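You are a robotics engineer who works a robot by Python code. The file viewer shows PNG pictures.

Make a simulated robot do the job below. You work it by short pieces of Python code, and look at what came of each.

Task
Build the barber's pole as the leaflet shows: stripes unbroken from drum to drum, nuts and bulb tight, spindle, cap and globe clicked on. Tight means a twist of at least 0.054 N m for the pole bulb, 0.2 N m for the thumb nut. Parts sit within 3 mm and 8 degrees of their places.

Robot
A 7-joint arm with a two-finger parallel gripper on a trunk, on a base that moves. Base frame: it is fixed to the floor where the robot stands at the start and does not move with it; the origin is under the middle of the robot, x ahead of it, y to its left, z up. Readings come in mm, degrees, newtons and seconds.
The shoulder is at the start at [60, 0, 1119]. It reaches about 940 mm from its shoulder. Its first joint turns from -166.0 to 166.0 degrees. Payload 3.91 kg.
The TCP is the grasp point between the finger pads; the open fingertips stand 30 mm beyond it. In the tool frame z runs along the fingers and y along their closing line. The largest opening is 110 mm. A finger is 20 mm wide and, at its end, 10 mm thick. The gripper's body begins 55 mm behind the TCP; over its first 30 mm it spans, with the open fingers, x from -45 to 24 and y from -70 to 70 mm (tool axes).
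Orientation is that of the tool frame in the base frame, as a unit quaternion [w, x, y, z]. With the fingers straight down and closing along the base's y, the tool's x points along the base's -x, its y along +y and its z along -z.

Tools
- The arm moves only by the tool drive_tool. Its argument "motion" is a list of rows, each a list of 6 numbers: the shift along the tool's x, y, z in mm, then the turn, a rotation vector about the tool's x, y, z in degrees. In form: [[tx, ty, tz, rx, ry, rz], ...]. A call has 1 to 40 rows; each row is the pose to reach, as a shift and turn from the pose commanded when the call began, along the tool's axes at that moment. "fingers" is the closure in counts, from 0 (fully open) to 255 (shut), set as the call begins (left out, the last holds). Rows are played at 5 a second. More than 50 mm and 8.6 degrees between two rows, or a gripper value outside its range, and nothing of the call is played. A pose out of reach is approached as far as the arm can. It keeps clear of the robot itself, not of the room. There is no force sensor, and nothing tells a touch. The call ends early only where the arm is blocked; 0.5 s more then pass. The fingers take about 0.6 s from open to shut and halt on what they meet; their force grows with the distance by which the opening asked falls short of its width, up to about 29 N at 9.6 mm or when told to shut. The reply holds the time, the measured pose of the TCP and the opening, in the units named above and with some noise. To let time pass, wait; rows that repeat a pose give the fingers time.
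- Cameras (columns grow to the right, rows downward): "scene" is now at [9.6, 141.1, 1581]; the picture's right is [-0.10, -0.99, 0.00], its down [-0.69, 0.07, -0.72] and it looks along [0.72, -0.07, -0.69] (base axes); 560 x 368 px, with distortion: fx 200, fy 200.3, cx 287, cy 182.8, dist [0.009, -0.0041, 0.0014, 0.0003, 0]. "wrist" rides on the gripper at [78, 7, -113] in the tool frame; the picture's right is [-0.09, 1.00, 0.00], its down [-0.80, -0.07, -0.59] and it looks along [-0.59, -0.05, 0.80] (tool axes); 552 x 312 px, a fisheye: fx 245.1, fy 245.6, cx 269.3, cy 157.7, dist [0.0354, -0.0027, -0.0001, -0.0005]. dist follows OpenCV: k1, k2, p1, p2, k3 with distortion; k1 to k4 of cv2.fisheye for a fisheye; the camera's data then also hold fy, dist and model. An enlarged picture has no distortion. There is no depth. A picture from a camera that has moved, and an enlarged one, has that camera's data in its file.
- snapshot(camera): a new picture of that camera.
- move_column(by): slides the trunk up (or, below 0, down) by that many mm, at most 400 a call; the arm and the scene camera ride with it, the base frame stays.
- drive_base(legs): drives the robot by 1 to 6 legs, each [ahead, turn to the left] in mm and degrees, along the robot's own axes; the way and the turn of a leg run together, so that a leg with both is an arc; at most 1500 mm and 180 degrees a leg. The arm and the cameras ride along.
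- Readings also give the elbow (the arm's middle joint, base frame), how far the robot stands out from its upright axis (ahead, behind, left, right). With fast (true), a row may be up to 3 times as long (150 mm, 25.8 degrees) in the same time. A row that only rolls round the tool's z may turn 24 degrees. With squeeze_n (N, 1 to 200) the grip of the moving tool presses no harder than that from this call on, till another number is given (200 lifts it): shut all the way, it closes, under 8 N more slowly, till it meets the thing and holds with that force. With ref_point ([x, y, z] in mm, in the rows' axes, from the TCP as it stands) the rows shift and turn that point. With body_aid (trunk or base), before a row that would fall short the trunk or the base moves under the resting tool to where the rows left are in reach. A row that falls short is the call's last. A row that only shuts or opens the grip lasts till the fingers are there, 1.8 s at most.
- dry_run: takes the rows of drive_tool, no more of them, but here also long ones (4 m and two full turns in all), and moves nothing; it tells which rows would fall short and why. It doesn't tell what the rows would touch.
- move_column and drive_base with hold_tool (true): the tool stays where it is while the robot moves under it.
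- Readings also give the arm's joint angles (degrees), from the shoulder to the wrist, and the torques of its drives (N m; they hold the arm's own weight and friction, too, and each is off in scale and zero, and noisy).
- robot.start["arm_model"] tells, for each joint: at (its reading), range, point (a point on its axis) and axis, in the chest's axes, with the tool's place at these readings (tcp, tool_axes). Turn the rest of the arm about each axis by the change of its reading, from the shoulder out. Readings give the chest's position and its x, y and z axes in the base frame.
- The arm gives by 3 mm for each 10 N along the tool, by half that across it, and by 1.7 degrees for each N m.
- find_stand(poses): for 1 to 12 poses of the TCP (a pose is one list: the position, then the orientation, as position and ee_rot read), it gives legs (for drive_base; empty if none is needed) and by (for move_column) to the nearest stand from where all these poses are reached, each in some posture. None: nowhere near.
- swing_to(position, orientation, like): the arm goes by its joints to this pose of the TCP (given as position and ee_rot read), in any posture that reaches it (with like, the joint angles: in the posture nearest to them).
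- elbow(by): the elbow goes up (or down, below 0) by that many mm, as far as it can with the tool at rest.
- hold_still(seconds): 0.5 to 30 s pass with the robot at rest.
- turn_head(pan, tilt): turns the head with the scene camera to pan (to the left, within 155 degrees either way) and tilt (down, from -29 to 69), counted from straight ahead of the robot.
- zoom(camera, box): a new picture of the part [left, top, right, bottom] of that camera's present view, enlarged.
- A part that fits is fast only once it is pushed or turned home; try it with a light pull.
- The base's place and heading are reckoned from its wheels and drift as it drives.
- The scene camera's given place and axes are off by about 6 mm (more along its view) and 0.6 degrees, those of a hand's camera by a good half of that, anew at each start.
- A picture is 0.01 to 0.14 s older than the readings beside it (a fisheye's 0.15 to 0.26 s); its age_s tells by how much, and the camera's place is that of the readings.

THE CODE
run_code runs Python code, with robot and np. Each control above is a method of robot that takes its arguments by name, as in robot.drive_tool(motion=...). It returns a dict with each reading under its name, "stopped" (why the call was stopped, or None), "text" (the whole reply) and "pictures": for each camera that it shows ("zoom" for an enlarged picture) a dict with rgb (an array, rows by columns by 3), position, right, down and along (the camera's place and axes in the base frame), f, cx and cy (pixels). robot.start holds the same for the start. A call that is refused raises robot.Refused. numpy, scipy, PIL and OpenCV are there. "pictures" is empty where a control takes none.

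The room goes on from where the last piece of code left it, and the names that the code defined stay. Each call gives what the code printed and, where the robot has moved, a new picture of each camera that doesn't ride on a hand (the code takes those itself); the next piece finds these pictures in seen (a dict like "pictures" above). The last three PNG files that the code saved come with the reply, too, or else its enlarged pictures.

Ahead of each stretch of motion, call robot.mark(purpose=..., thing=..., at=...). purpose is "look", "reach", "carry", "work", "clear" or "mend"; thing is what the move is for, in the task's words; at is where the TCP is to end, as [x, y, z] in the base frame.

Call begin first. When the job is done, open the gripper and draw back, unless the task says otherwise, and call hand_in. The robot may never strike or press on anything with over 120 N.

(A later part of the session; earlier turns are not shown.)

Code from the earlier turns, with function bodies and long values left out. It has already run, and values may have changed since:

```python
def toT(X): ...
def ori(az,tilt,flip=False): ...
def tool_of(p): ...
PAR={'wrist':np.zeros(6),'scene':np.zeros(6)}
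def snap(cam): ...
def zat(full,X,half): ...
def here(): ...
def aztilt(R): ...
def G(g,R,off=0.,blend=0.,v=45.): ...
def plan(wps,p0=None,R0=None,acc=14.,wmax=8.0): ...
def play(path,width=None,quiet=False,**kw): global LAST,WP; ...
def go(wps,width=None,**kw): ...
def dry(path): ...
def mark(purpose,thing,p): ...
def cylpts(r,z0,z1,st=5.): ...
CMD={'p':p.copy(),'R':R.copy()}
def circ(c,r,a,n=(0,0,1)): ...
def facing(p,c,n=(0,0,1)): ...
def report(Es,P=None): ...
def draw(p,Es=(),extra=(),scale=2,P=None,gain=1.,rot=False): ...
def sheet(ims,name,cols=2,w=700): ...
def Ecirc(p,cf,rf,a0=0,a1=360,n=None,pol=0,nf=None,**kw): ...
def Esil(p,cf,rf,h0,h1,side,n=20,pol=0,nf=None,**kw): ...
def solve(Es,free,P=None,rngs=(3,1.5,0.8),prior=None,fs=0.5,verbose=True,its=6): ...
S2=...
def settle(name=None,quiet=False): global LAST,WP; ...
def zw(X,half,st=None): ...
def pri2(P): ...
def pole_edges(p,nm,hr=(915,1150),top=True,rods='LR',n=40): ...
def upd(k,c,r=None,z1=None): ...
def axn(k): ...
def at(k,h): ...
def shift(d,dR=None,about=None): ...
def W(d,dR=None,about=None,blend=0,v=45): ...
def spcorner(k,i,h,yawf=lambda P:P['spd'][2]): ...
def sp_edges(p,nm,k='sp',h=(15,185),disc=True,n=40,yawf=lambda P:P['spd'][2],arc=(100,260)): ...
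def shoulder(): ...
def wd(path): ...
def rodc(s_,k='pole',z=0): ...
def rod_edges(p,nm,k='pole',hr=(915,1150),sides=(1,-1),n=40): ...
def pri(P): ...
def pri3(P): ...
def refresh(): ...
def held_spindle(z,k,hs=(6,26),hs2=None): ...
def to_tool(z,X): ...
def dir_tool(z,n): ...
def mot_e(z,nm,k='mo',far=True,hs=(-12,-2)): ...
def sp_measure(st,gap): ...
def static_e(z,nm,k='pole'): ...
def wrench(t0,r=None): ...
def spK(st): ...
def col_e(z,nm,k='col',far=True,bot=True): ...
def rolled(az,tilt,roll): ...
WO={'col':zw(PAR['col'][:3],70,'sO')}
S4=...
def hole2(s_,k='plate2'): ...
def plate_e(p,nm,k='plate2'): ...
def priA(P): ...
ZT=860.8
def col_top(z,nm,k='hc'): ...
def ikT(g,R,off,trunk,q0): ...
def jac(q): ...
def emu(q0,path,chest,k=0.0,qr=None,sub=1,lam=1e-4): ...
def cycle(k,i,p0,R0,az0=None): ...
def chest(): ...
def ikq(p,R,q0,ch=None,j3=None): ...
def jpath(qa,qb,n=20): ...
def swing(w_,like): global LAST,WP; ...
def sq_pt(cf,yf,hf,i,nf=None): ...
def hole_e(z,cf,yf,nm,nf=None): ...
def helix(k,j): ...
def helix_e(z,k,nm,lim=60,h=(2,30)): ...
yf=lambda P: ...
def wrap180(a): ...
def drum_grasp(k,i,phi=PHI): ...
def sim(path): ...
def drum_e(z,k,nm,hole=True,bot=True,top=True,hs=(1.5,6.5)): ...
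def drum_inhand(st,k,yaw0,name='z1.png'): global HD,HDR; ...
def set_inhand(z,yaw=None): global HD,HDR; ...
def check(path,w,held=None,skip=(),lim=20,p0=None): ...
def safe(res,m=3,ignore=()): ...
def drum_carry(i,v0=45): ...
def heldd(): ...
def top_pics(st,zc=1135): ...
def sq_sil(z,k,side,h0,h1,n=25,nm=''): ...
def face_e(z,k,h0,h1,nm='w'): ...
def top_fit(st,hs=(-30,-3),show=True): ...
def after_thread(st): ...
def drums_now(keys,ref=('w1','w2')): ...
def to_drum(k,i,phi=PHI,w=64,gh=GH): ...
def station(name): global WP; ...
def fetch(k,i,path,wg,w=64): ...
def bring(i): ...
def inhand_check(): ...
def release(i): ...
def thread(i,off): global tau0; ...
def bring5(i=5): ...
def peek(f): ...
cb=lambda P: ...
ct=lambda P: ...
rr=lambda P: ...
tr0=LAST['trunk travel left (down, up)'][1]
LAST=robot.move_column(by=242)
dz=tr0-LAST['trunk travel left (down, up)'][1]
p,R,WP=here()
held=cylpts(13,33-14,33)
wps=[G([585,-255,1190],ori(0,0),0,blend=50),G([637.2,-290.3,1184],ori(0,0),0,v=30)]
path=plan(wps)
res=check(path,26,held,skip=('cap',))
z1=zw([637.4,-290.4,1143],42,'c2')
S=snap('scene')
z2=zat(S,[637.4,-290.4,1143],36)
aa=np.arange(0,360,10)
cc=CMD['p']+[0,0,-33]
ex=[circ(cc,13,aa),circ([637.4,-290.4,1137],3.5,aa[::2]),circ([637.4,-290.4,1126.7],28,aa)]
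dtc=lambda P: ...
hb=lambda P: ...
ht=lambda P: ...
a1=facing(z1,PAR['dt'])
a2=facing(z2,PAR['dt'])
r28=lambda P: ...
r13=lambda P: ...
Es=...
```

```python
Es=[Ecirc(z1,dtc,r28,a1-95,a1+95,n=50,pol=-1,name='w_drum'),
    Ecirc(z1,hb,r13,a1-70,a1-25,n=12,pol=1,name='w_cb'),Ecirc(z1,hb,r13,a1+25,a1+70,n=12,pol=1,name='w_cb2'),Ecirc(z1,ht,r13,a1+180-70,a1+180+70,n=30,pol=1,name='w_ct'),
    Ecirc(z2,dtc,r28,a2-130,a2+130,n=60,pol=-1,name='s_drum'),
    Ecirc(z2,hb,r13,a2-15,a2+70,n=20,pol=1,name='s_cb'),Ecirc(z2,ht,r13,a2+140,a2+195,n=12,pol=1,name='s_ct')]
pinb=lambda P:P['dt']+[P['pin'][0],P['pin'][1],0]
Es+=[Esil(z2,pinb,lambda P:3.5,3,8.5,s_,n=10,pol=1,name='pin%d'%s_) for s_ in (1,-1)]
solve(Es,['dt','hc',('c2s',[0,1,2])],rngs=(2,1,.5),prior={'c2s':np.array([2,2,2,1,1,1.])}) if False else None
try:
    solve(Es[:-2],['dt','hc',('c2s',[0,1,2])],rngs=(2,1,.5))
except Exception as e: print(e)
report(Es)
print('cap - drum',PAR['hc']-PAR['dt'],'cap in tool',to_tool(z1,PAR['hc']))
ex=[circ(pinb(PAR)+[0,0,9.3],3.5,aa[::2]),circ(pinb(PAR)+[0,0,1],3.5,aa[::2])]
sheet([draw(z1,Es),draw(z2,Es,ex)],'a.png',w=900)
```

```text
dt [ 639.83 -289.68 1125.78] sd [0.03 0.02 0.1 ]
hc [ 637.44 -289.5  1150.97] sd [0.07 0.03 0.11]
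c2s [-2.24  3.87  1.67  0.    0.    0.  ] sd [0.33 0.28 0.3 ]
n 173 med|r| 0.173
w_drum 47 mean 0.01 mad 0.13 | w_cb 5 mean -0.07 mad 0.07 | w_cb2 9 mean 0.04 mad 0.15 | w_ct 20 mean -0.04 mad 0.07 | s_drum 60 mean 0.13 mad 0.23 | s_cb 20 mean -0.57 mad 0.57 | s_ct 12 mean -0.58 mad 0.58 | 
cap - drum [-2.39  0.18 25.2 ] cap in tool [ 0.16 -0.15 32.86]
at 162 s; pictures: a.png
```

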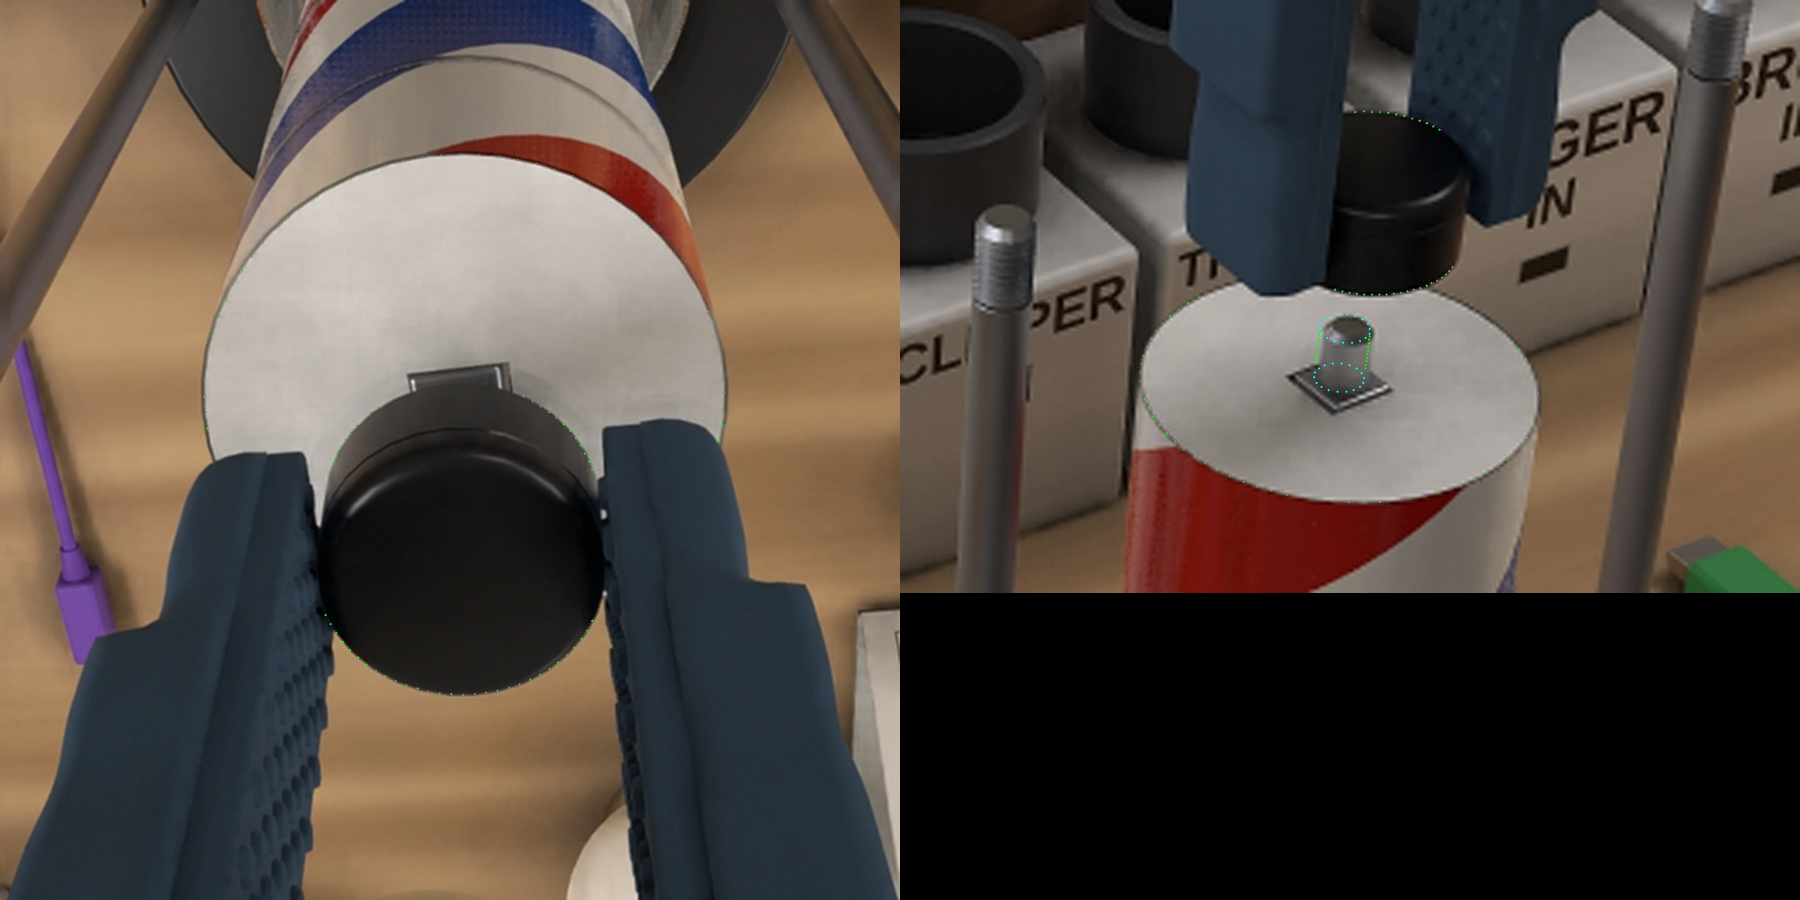

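```python
tau0=np.array(LAST['joint torques']); pc=CMD['p'].copy()
w1_=G(pc+[2.1,-0.2,-8],CMD['R'],0,blend=3,v=10); w2_=G(pc+[2.1,-0.2,-20],CMD['R'],0,v=5)
mark('carry','black cap',w2_)
go([w1_,w2_])
print(wrench(tau0))
station('c3'); z1=zw([638.4,-290.4,1135],42,'c3'); S=snap('scene'); z2=zat(S,[638.4,-290.4,1135],30)
sheet([draw(z1),draw(z2)],'a.png',w=900)
```

```text
t 163.2 rows 4 tcp [ 639.1  -291.31 1164.8 ] azt [0.1  0.24 0.12] err [-0.2  -0.81  0.8 ] [0.12 0.21 0.1 ] grip 25.3 
   q [14.0, 19.7, 18.6, 85.0, -6.3, 76.6, -19.5] tau [0.16, -16.49, 1.74, -8.81, 0.02, -0.1, 0.0] trunk 96.0
(array([0.75, 0.61, 0.03]), array([-0.1 ,  0.24, -0.03]))
at 163 s; pictures: scene, a.png
```

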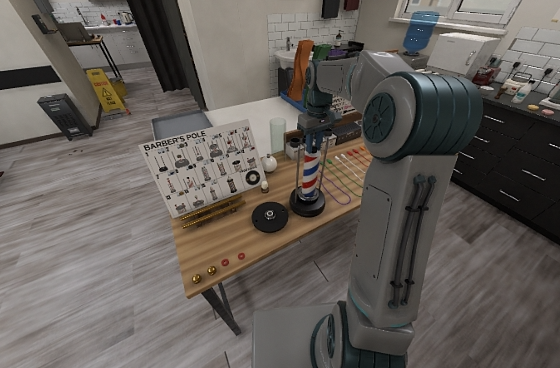

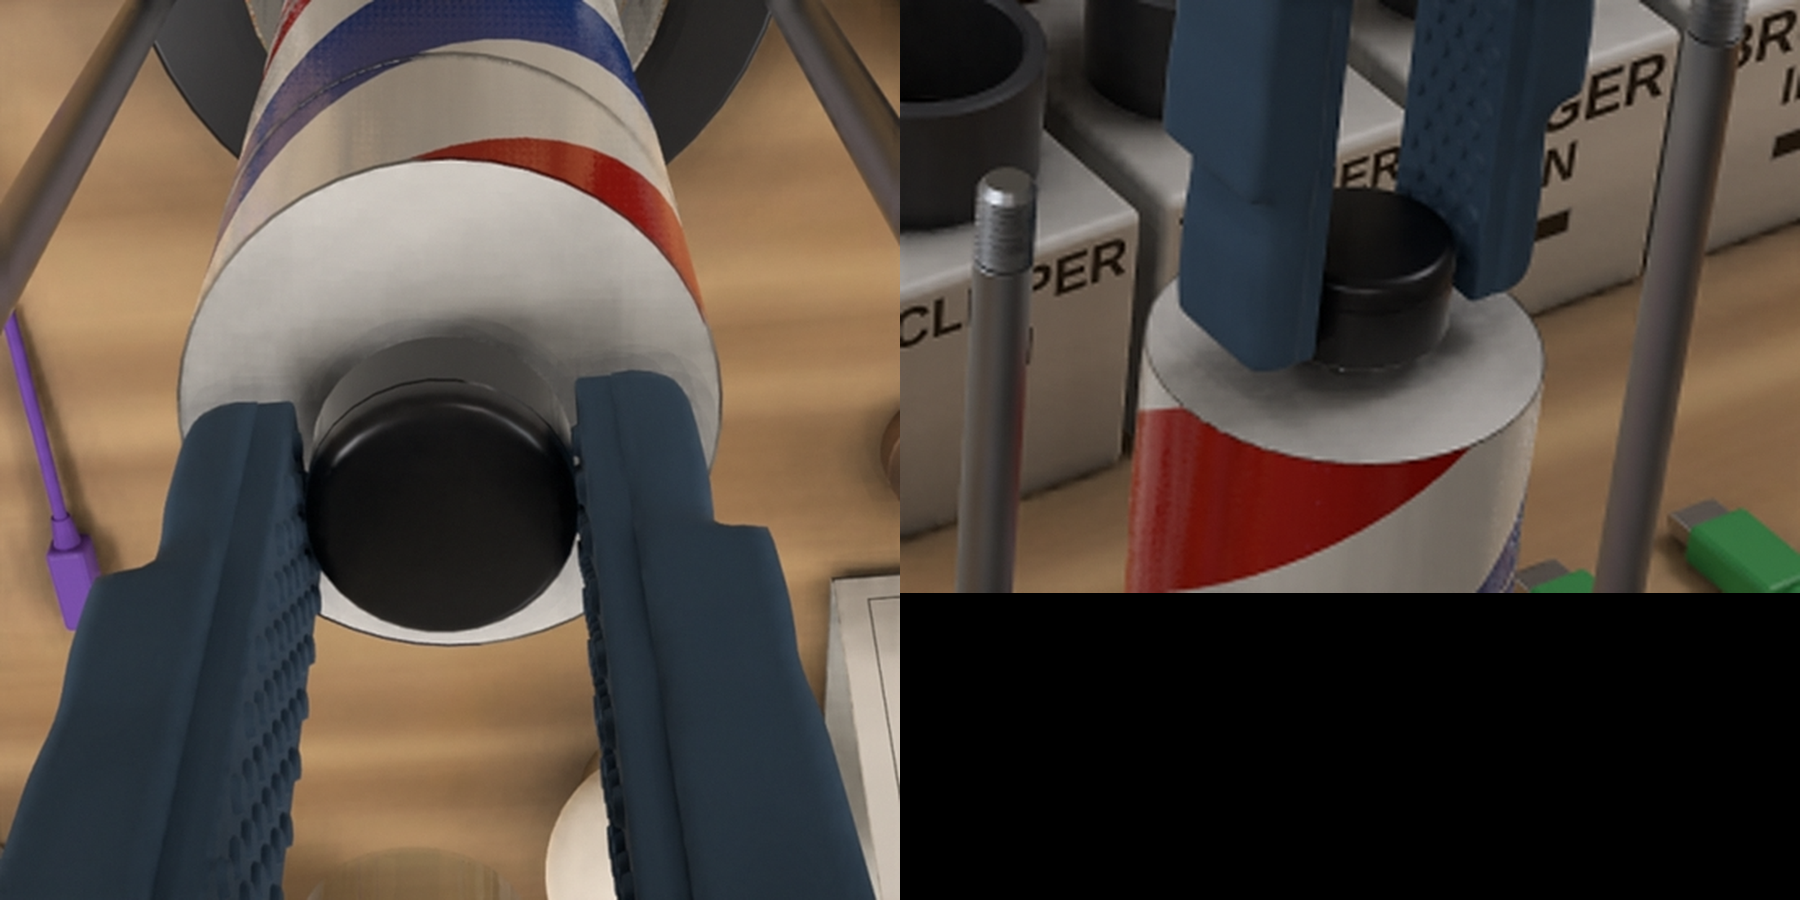

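```python
def capfit(st):
    global z1,z2,Es
    z1=zw([638.4,-290.4,1135],42,st); S=snap('scene'); z2=zat(S,[638.4,-290.4,1135],30); z2['st']='c2s'; z2['piv']=np.array([637.4,-290.4,1140.])
    tp,tR=tool_of(z1); PAR['hc']=tp+tR@np.array([0.16,-0.15,32.86]); PAR['dt']=np.r_[PAR['hc'][:2],min(1126.,PAR['hc'][2]-1)]
    Es=[Ecirc(z1,dtc,r28,a1-95,a1+95,n=50,pol=-1,name='w_drum'),Ecirc(z1,dtc,r28,a1+160,a1+200,n=10,pol=-1,name='w_drum2'),
    Ecirc(z1,hb,r13,a1-70,a1+70,n=24,pol=1,name='w_cb',thr=2),Ecirc(z1,ht,r13,a1+180-70,a1+180+70,n=30,pol=1,name='w_ct')]
    solve(Es,['dt','hc'],rngs=(3,1.5,.7),verbose=False); report(Es)
    print('cap-drum',PAR['hc']-PAR['dt'],'cap in tool',to_tool(z1,PAR['hc']),'drum',PAR['dt'])
    return [draw(z1,Es),draw(z2)]
capfit('c3')
tau1=np.array(LAST['joint torques'])
wp=G(pc+[2.1,-0.2,-29],CMD['R'],0,v=3)
mark('work','black cap',wp)
go([wp]); print(wrench(tau1))
station('c4'); sheet(capfit('c4'),'a.png',w=900)
```

```text
w_drum 46 mean 0.02 mad 0.07 | w_drum2 10 mean -0.01 mad 0.05 | w_cb 15 mean -0.00 mad 0.13 | w_ct 20 mean -0.01 mad 0.08 | 
cap-drum [-0.32 -0.66  7.08] cap in tool [ 0.19 -0.13 32.73] drum [ 639.11 -290.71 1124.99]
t 164.0 rows 3 tcp [ 638.95 -291.14 1160.59] azt [ 0.14  0.07 -0.03] err [-0.35 -0.64  5.59] [-0.03 -0.07  0.14] grip 25.3 
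   q [14.0, 19.7, 18.6, 85.6, -6.3, 75.7, -19.4] tau [-0.51, -9.61, 0.79, -3.48, -0.13, -0.21, 0.08] trunk 96.0
(array([ 0.2 , -0.83, 15.22]), array([0.36, 0.08, 0.08]))
w_drum 46 mean 0.04 mad 0.10 | w_drum2 10 mean -0.10 mad 0.10 | w_cb 11 mean -0.08 mad 0.58 | w_ct 20 mean 0.03 mad 0.26 | 
cap-drum [-3.53 -0.5   7.15] cap in tool [ 3.13  0.13 28.76] drum [ 639.39 -290.53 1124.68]
at 164 s; pictures: scene, a.png
```

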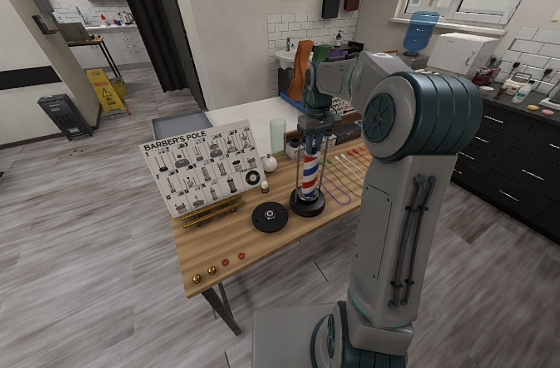

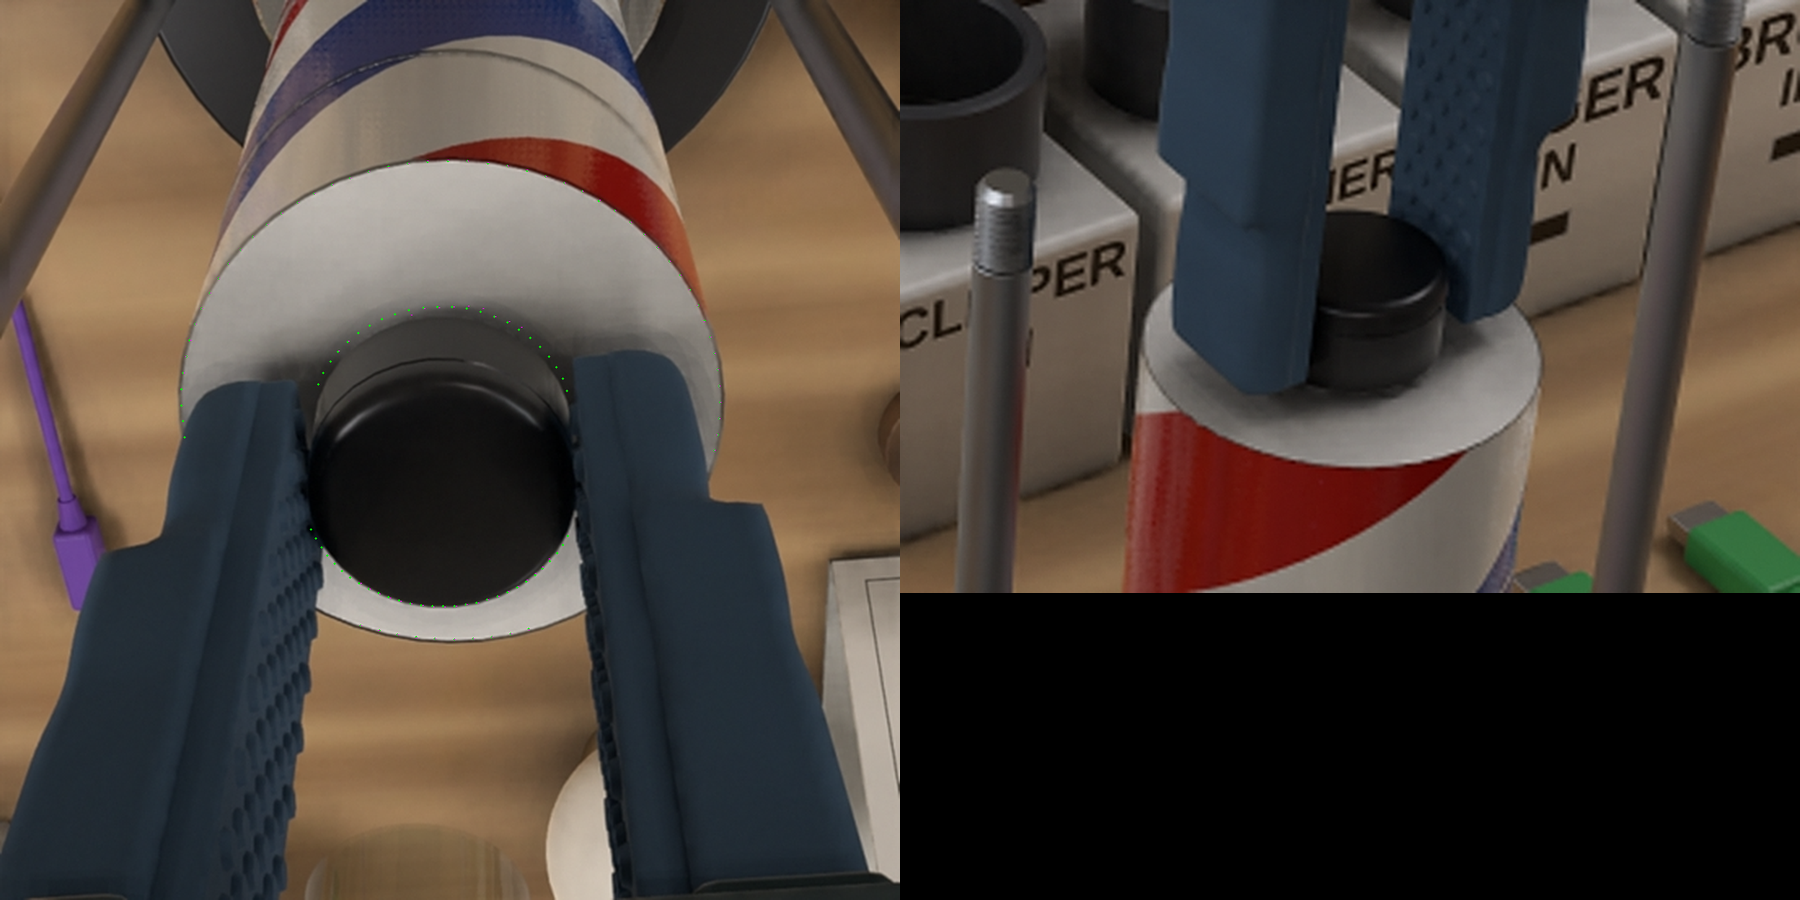

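```python
def capfit(st):
    global z1,z2,Es
    z1=zw([638.4,-290.4,1135],42,st); S=snap('scene'); z2=zat(S,[638.4,-290.4,1135],30); z2['st']='c2s'; z2['piv']=np.array([637.4,-290.4,1140.])
    tp,tR=tool_of(z1); PAR['hc']=tp+tR@np.array([0.16,-0.15,32.8]); PAR['dt']=np.r_[PAR['hc'][:2],PAR['hc'][2]-2.5]
    Es=[Ecirc(z1,dtc,r28,a1-95,a1+95,n=50,pol=-1,name='w_drum'),Ecirc(z1,dtc,r28,a1+160,a1+200,n=10,pol=-1,name='w_drum2'),
    Ecirc(z1,ht,r13,a1+180-70,a1+180+70,n=30,pol=1,name='w_ct')]
    solve(Es,['dt',('hc',[1,2])],rngs=(3,1.5,.7),verbose=False); report(Es)
    print('cap-drum',PAR['hc']-PAR['dt'],'cap in tool',to_tool(z1,PAR['hc']),'drum in tool',to_tool(z1,PAR['dt']))
    return [draw(z1,Es),draw(z2)]
A=capfit('c4')
wp=G(pc+[2.1,-0.2,-32.5],CMD['R'],0,v=3)
go([wp]); print(wrench(tau1))
station('c5'); B=capfit('c5'); sheet([A[1],B[1]],'a.png',w=900)
```

```text
w_drum 46 mean 0.04 mad 0.12 | w_drum2 10 mean -0.11 mad 0.11 | w_ct 20 mean -0.00 mad 0.09 | 
cap-drum [-0.55 -0.82  2.97] cap in tool [ 0.16 -0.19 32.95] drum in tool [-0.39  0.63 35.92]
t 164.7 rows 2 tcp [ 638.06 -290.91 1160.67] azt [ 0.15  0.23 -0.13] err [-1.24 -0.41  9.17] [-0.13 -0.19  0.15] grip 25.3 
   q [13.9, 19.7, 18.6, 85.7, -6.4, 75.5, -19.4] tau [-0.76, -6.71, 0.79, -2.21, -0.02, -0.02, -0.01] trunk 96.0
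(array([-1.15, -0.51, 19.24]), array([ 0.13, -0.3 , -0.01]))
w_drum 47 mean 0.07 mad 0.20 | w_drum2 10 mean -0.22 mad 0.22 | w_ct 20 mean -0.00 mad 0.08 | 
cap-drum [-0.5  -0.39  2.  ] cap in tool [ 0.16 -0.13 32.82] drum in tool [-0.33  0.26 34.82]
at 165 s; pictures: scene, a.png
```

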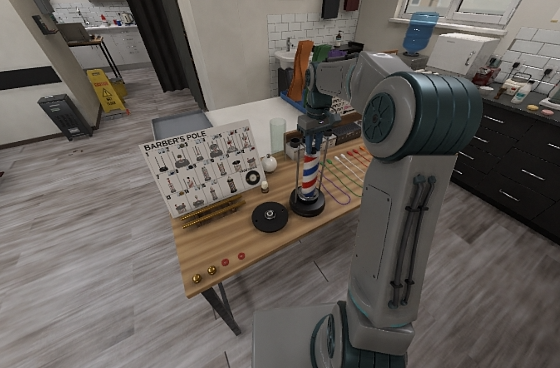

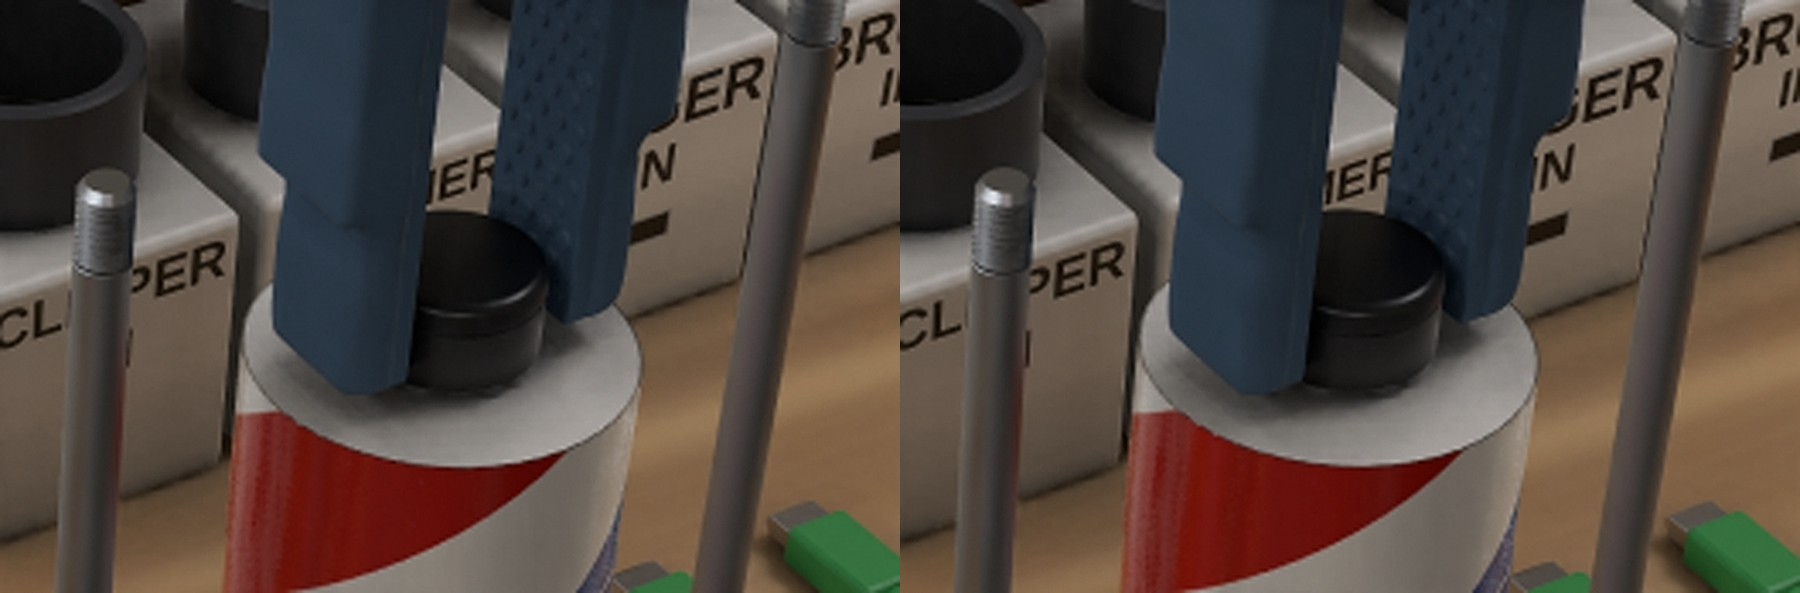

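```python
S0=snap('scene'); zb0=zat(S0,[637.5,-290.5,935],60); zt0=z2
wp=G(pc+[2.1,-0.2,-19.5],CMD['R'],0,v=5)
mark('work','black cap',wp)
go([wp]); print(wrench(tau0), wrench(tau1))
station('c6'); C=capfit('c6'); S1=snap('scene'); zb1=zat(S1,[637.5,-290.5,935],60)
sheet([B[1],C[1],draw(zb0),draw(zb1)],'a.png',w=900)
```

```text
t 165.8 rows 3 tcp [ 638.75 -290.97 1162.99] azt [0.21 0.24 0.09] err [-0.55 -0.47 -1.51] [0.09 0.22 0.21] grip 25.3 
   q [13.9, 19.6, 18.5, 85.1, -6.3, 76.5, -19.4] tau [-0.94, -18.86, 1.78, -10.26, 0.03, -0.15, 0.03] trunk 96.0
(array([ 0.23, -0.53, -4.2 ]), array([0.15, 0.18, 0.  ])) (array([-0.52, -1.15, -4.23]), array([ 0.25, -0.06,  0.03]))
w_drum 47 mean 0.00 mad 0.09 | w_drum2 10 mean 0.08 mad 0.08 | w_ct 20 mean -0.02 mad 0.06 | 
cap-drum [-0.66 -0.4   2.46] cap in tool [ 0.16 -0.18 32.85] drum in tool [-0.51  0.21 35.31]
at 166 s; pictures: scene, a.png
```

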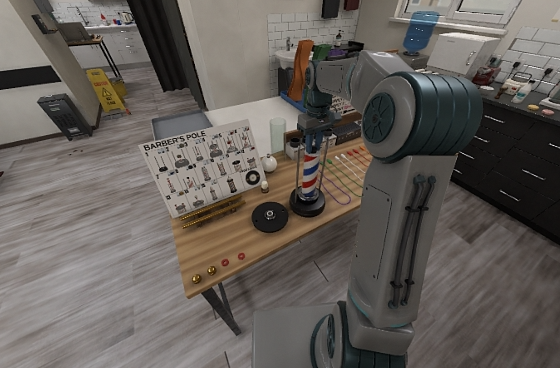

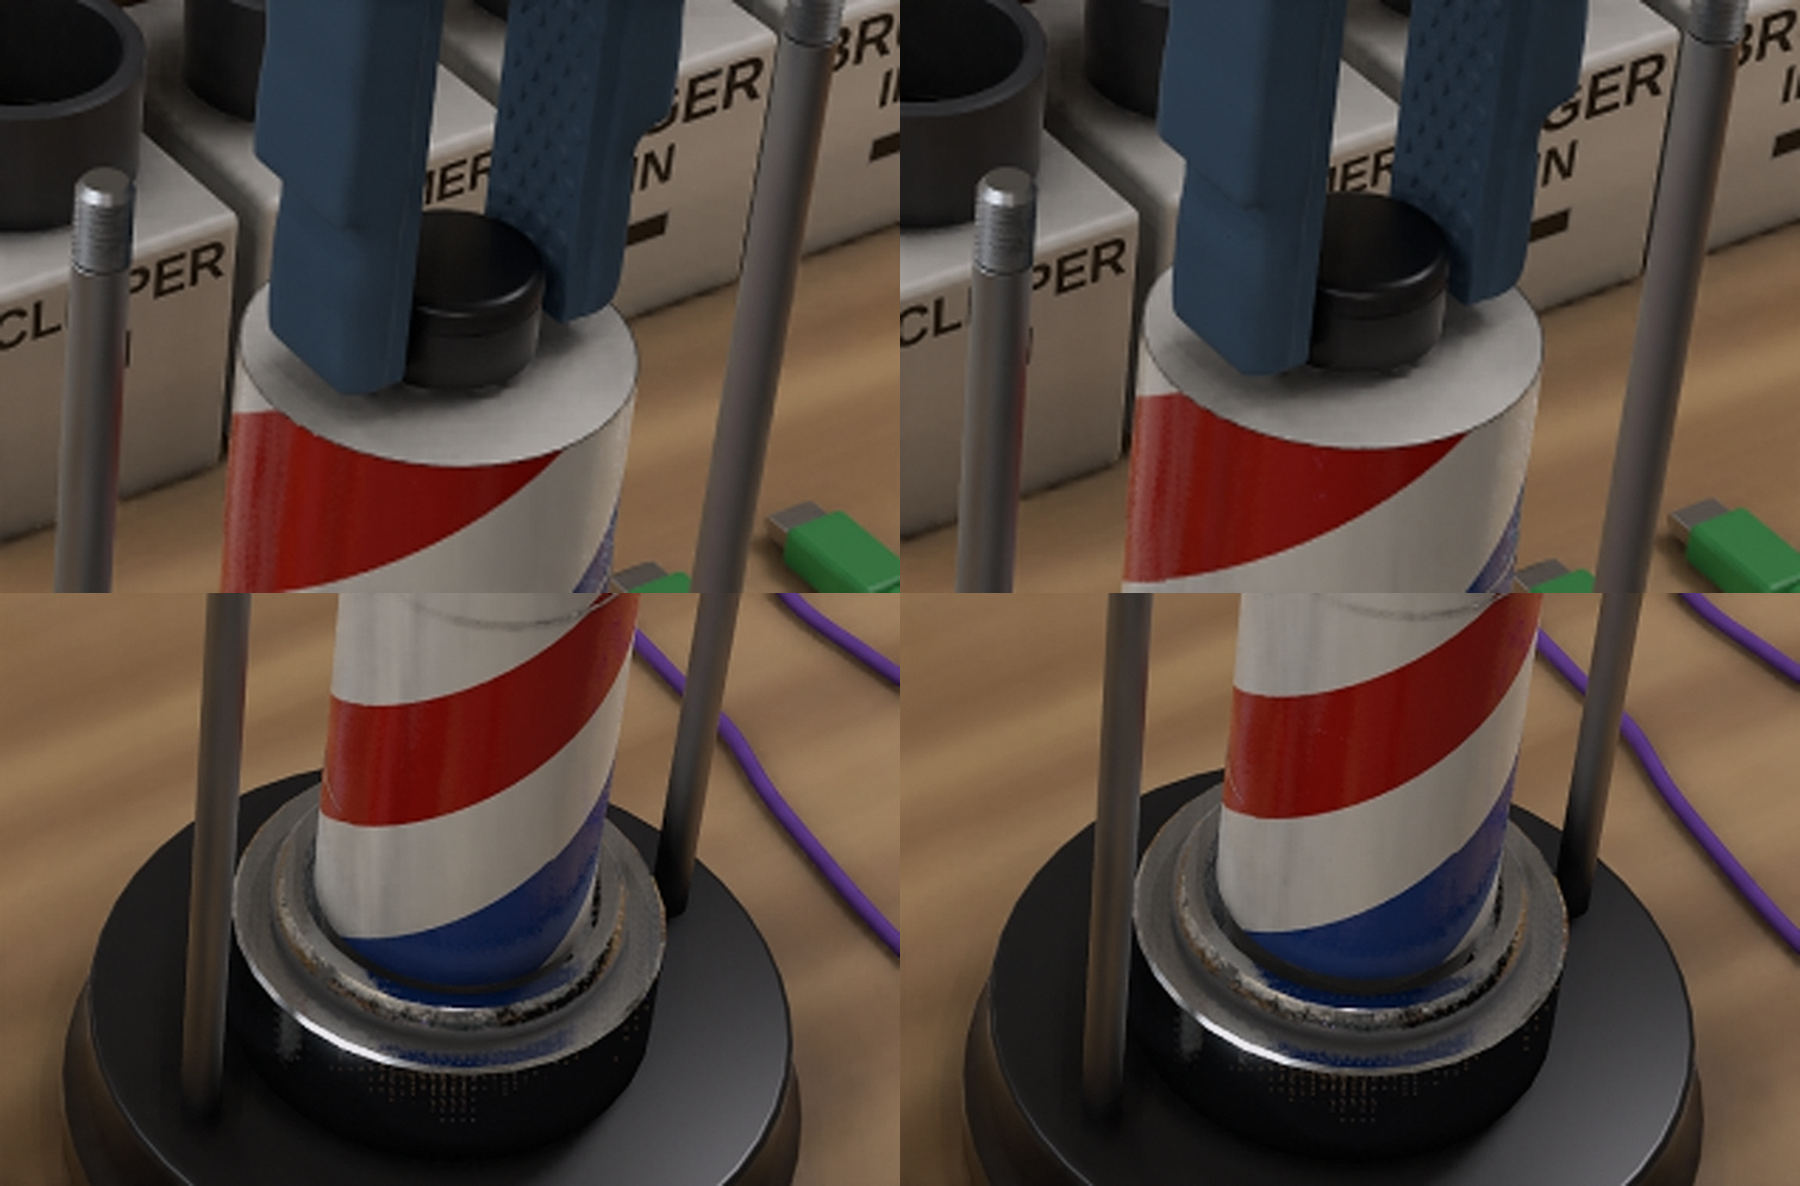

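```python
S6=snap('scene')
G6={'glass':zat(S6,[968,-331,975],135),'globe':zat(S6,[918,-250,910],70),'bulb':zat(S6,[795,-165,890],45),'gtop':zat(S6,[968,-331,1080],50)}
for z in G6.values(): z['st']='c2s'; z['piv']=np.array([637.4,-290.4,1140.])
Wf=WP
sheet([draw(G6['glass']),draw(G6['globe']),draw(G6['bulb']),draw(Wf)],'a.png',w=900)
sheet([draw(WO['glass']),draw(S2['back']),draw(S4['back']),draw(G6['gtop'])],'b.png',w=900)
```

```text
at 166 s; pictures: a.png, b.png
```

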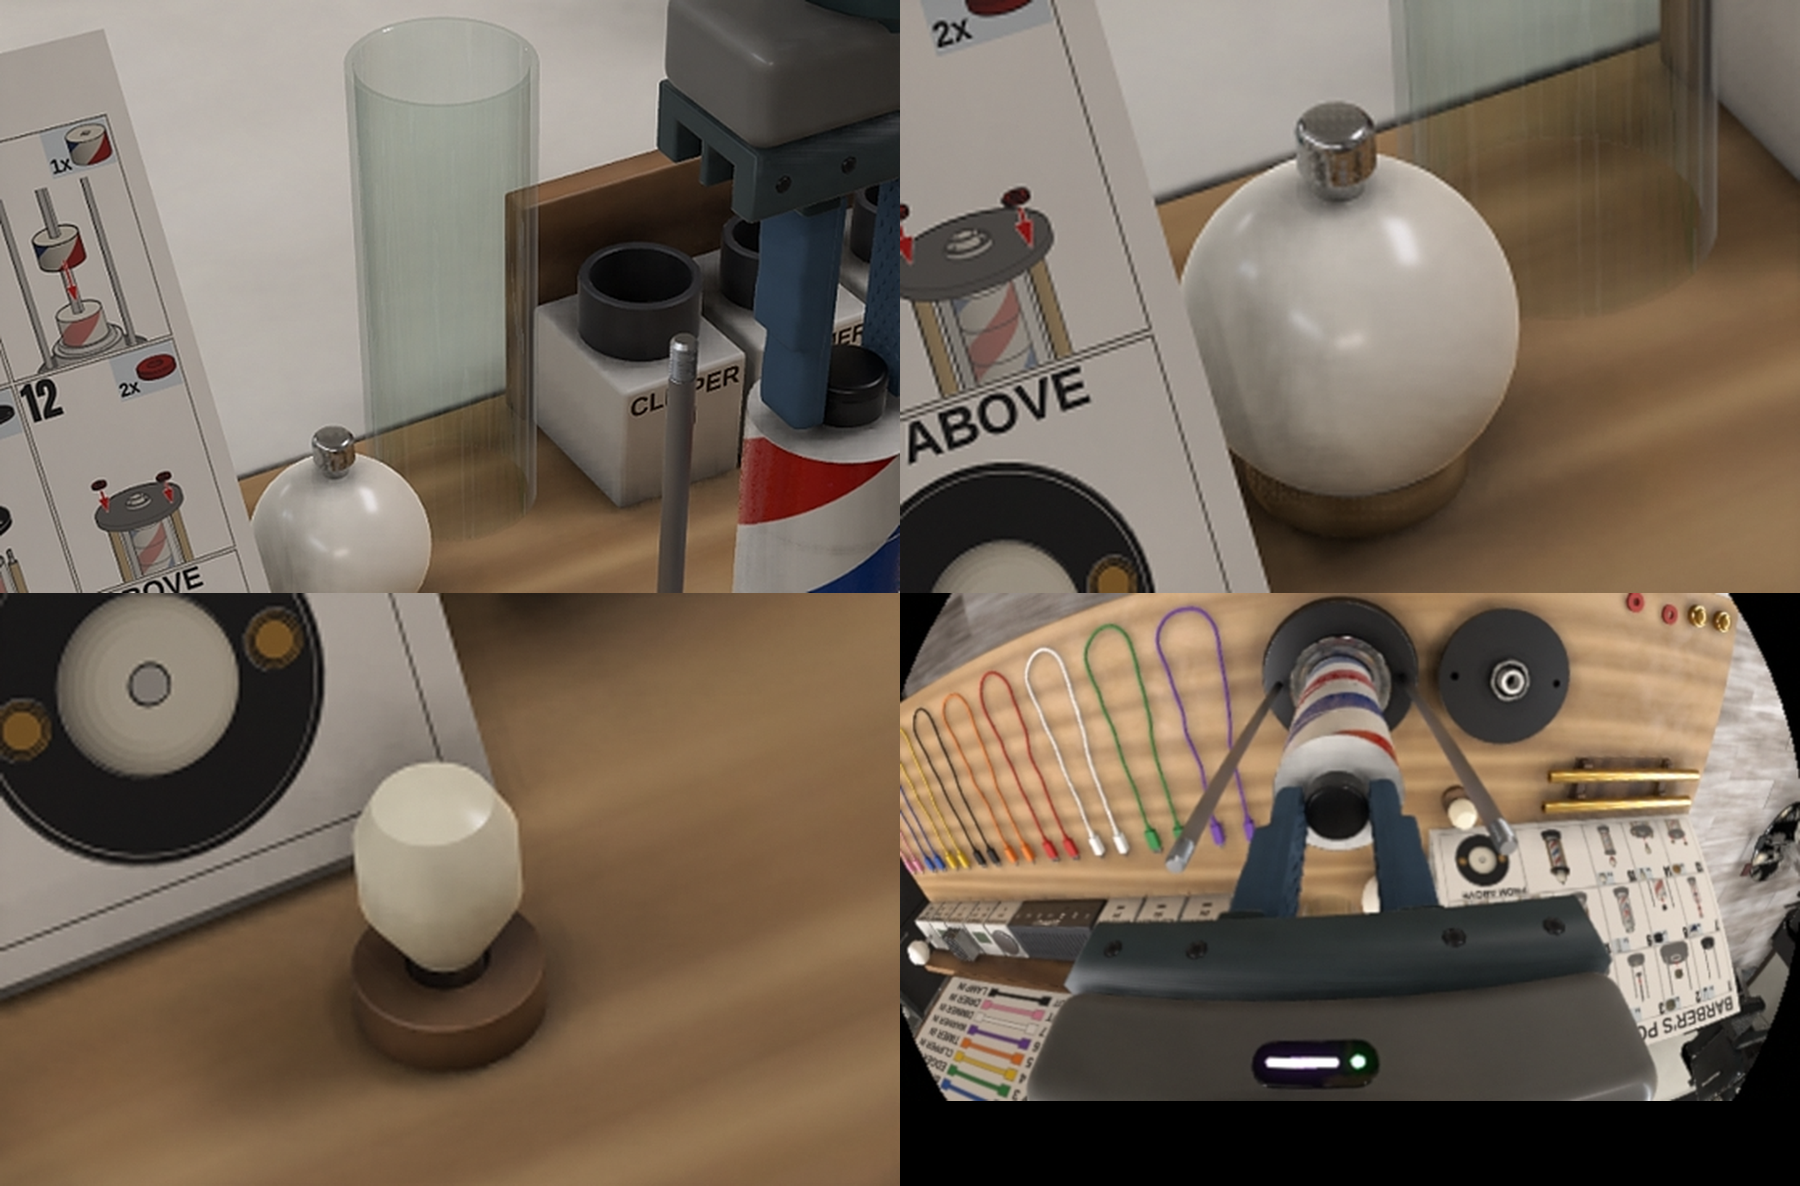

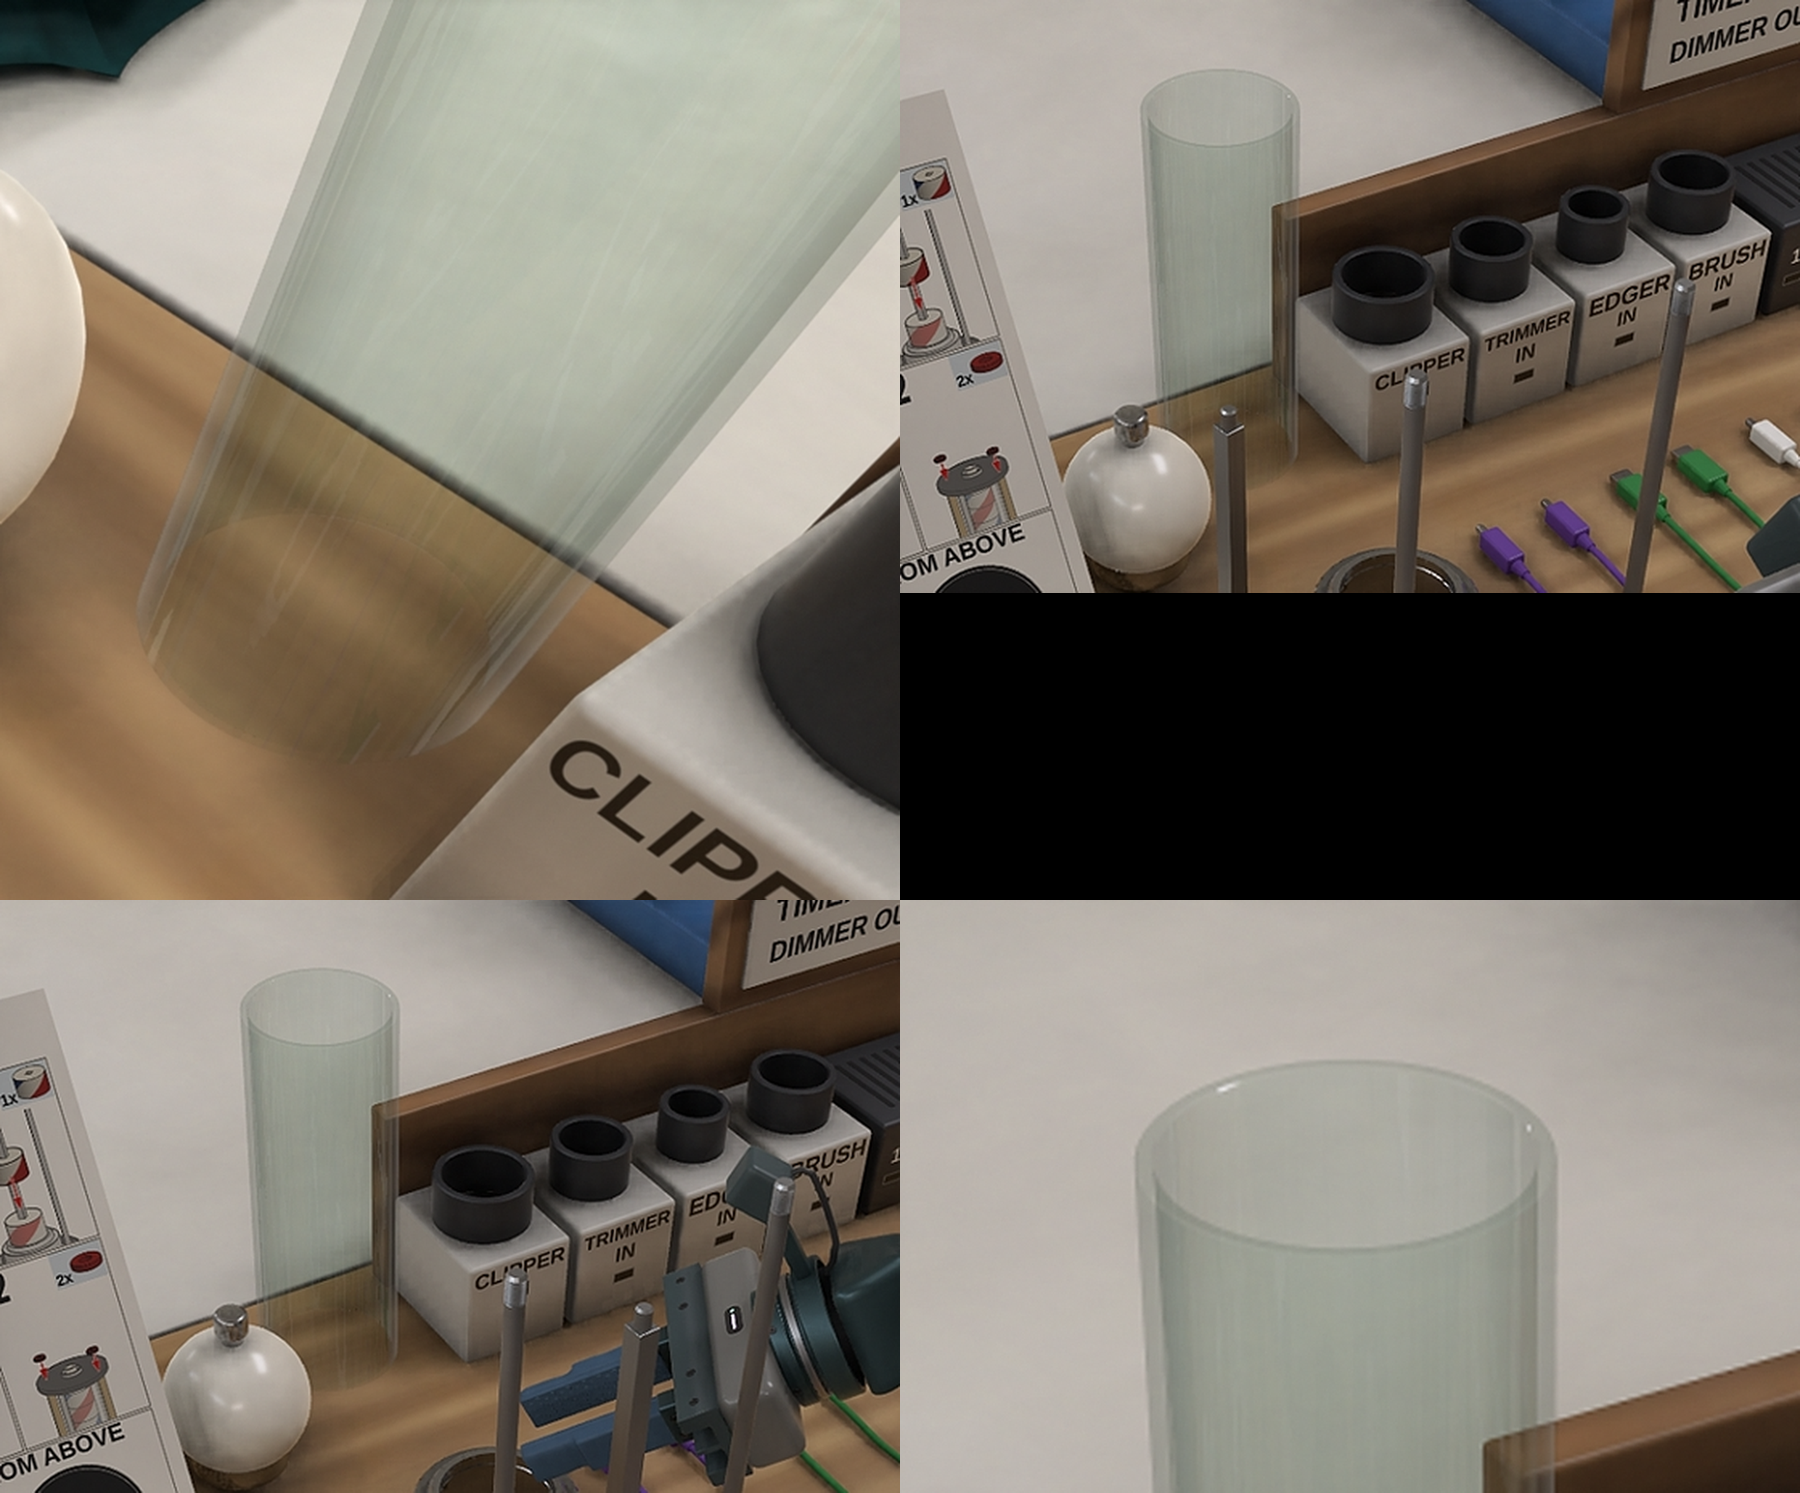

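```python
PAR['gl']=np.array([970.,-332.]); PAR['gld']=np.array([40.,225.])
gb=lambda P:np.r_[P['gl'],ZT]; gt=lambda P:np.r_[P['gl'],ZT+P['gld'][1]]; gr=lambda P:P['gld'][0]
for z in G6.values(): z.pop('st',None)
Es=[];ims=[]
for nm,p in (('g6',G6['glass']),('s2',S2['back']),('s4',S4['back']),('gt',G6['gtop'])):
    a=facing(p,gt(PAR))
    Es+=[Ecirc(p,gt,gr,a+180-90,a+180+90,n=30,pol=1,thr=2,name=nm+'top')]
    h0=185 if nm=='gt' else 150
    Es+=[Esil(p,gb,gr,h0,218,s_,n=20,pol=1,thr=2,name=nm+'sil%d'%s_) for s_ in (1,-1)]
p=WO['glass']; a=facing(p,gb(PAR))
Es+=[Esil(p,gb,gr,70,150,s_,n=20,pol=1,thr=2,name='wsil%d'%s_) for s_ in (1,-1)]
Es+=[Ecirc(p,gb,gr,a-70,a+70,n=30,pol=0,thr=1.5,name='wbot')]
solve(Es,['gl','gld'],rngs=(6,3,1.5,1)); report(Es)
ex=[circ(gb(PAR),gr(PAR),aa),circ(gt(PAR),gr(PAR),aa)]
sheet([draw(p,Es,ex) for p in (G6['glass'],S4['back'],WO['glass'],G6['gtop'])],'a.png',w=900)
```

```text
gl [ 977.22 -334.89] sd [0.04 0.02]
gld [ 40.56 222.14] sd [0.02 0.04]
n 310 med|r| 0.208
g6top 30 mean -0.21 mad 0.23 | g6sil1 15 mean -0.07 mad 0.13 | g6sil-1 20 mean -0.13 mad 0.13 | s2top 30 mean -0.09 mad 0.17 | s2sil1 14 mean -0.07 mad 0.09 | s2sil-1 20 mean -0.08 mad 0.08 | s4top 30 mean -0.15 mad 0.22 | s4sil1 14 mean 0.22 mad 0.22 | s4sil-1 20 mean -0.23 mad 0.23 | gttop 30 mean 0.30 mad 0.30 | gtsil1 20 mean -0.90 mad 0.90 | gtsil-1 20 mean 0.25 mad 0.25 | wsil1 8 mean 0.06 mad 0.06 | wsil-1 11 mean -0.18 mad 0.18 | wbot 28 mean 0.70 mad 0.70 |
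at 166 s; pictures: a.png
```

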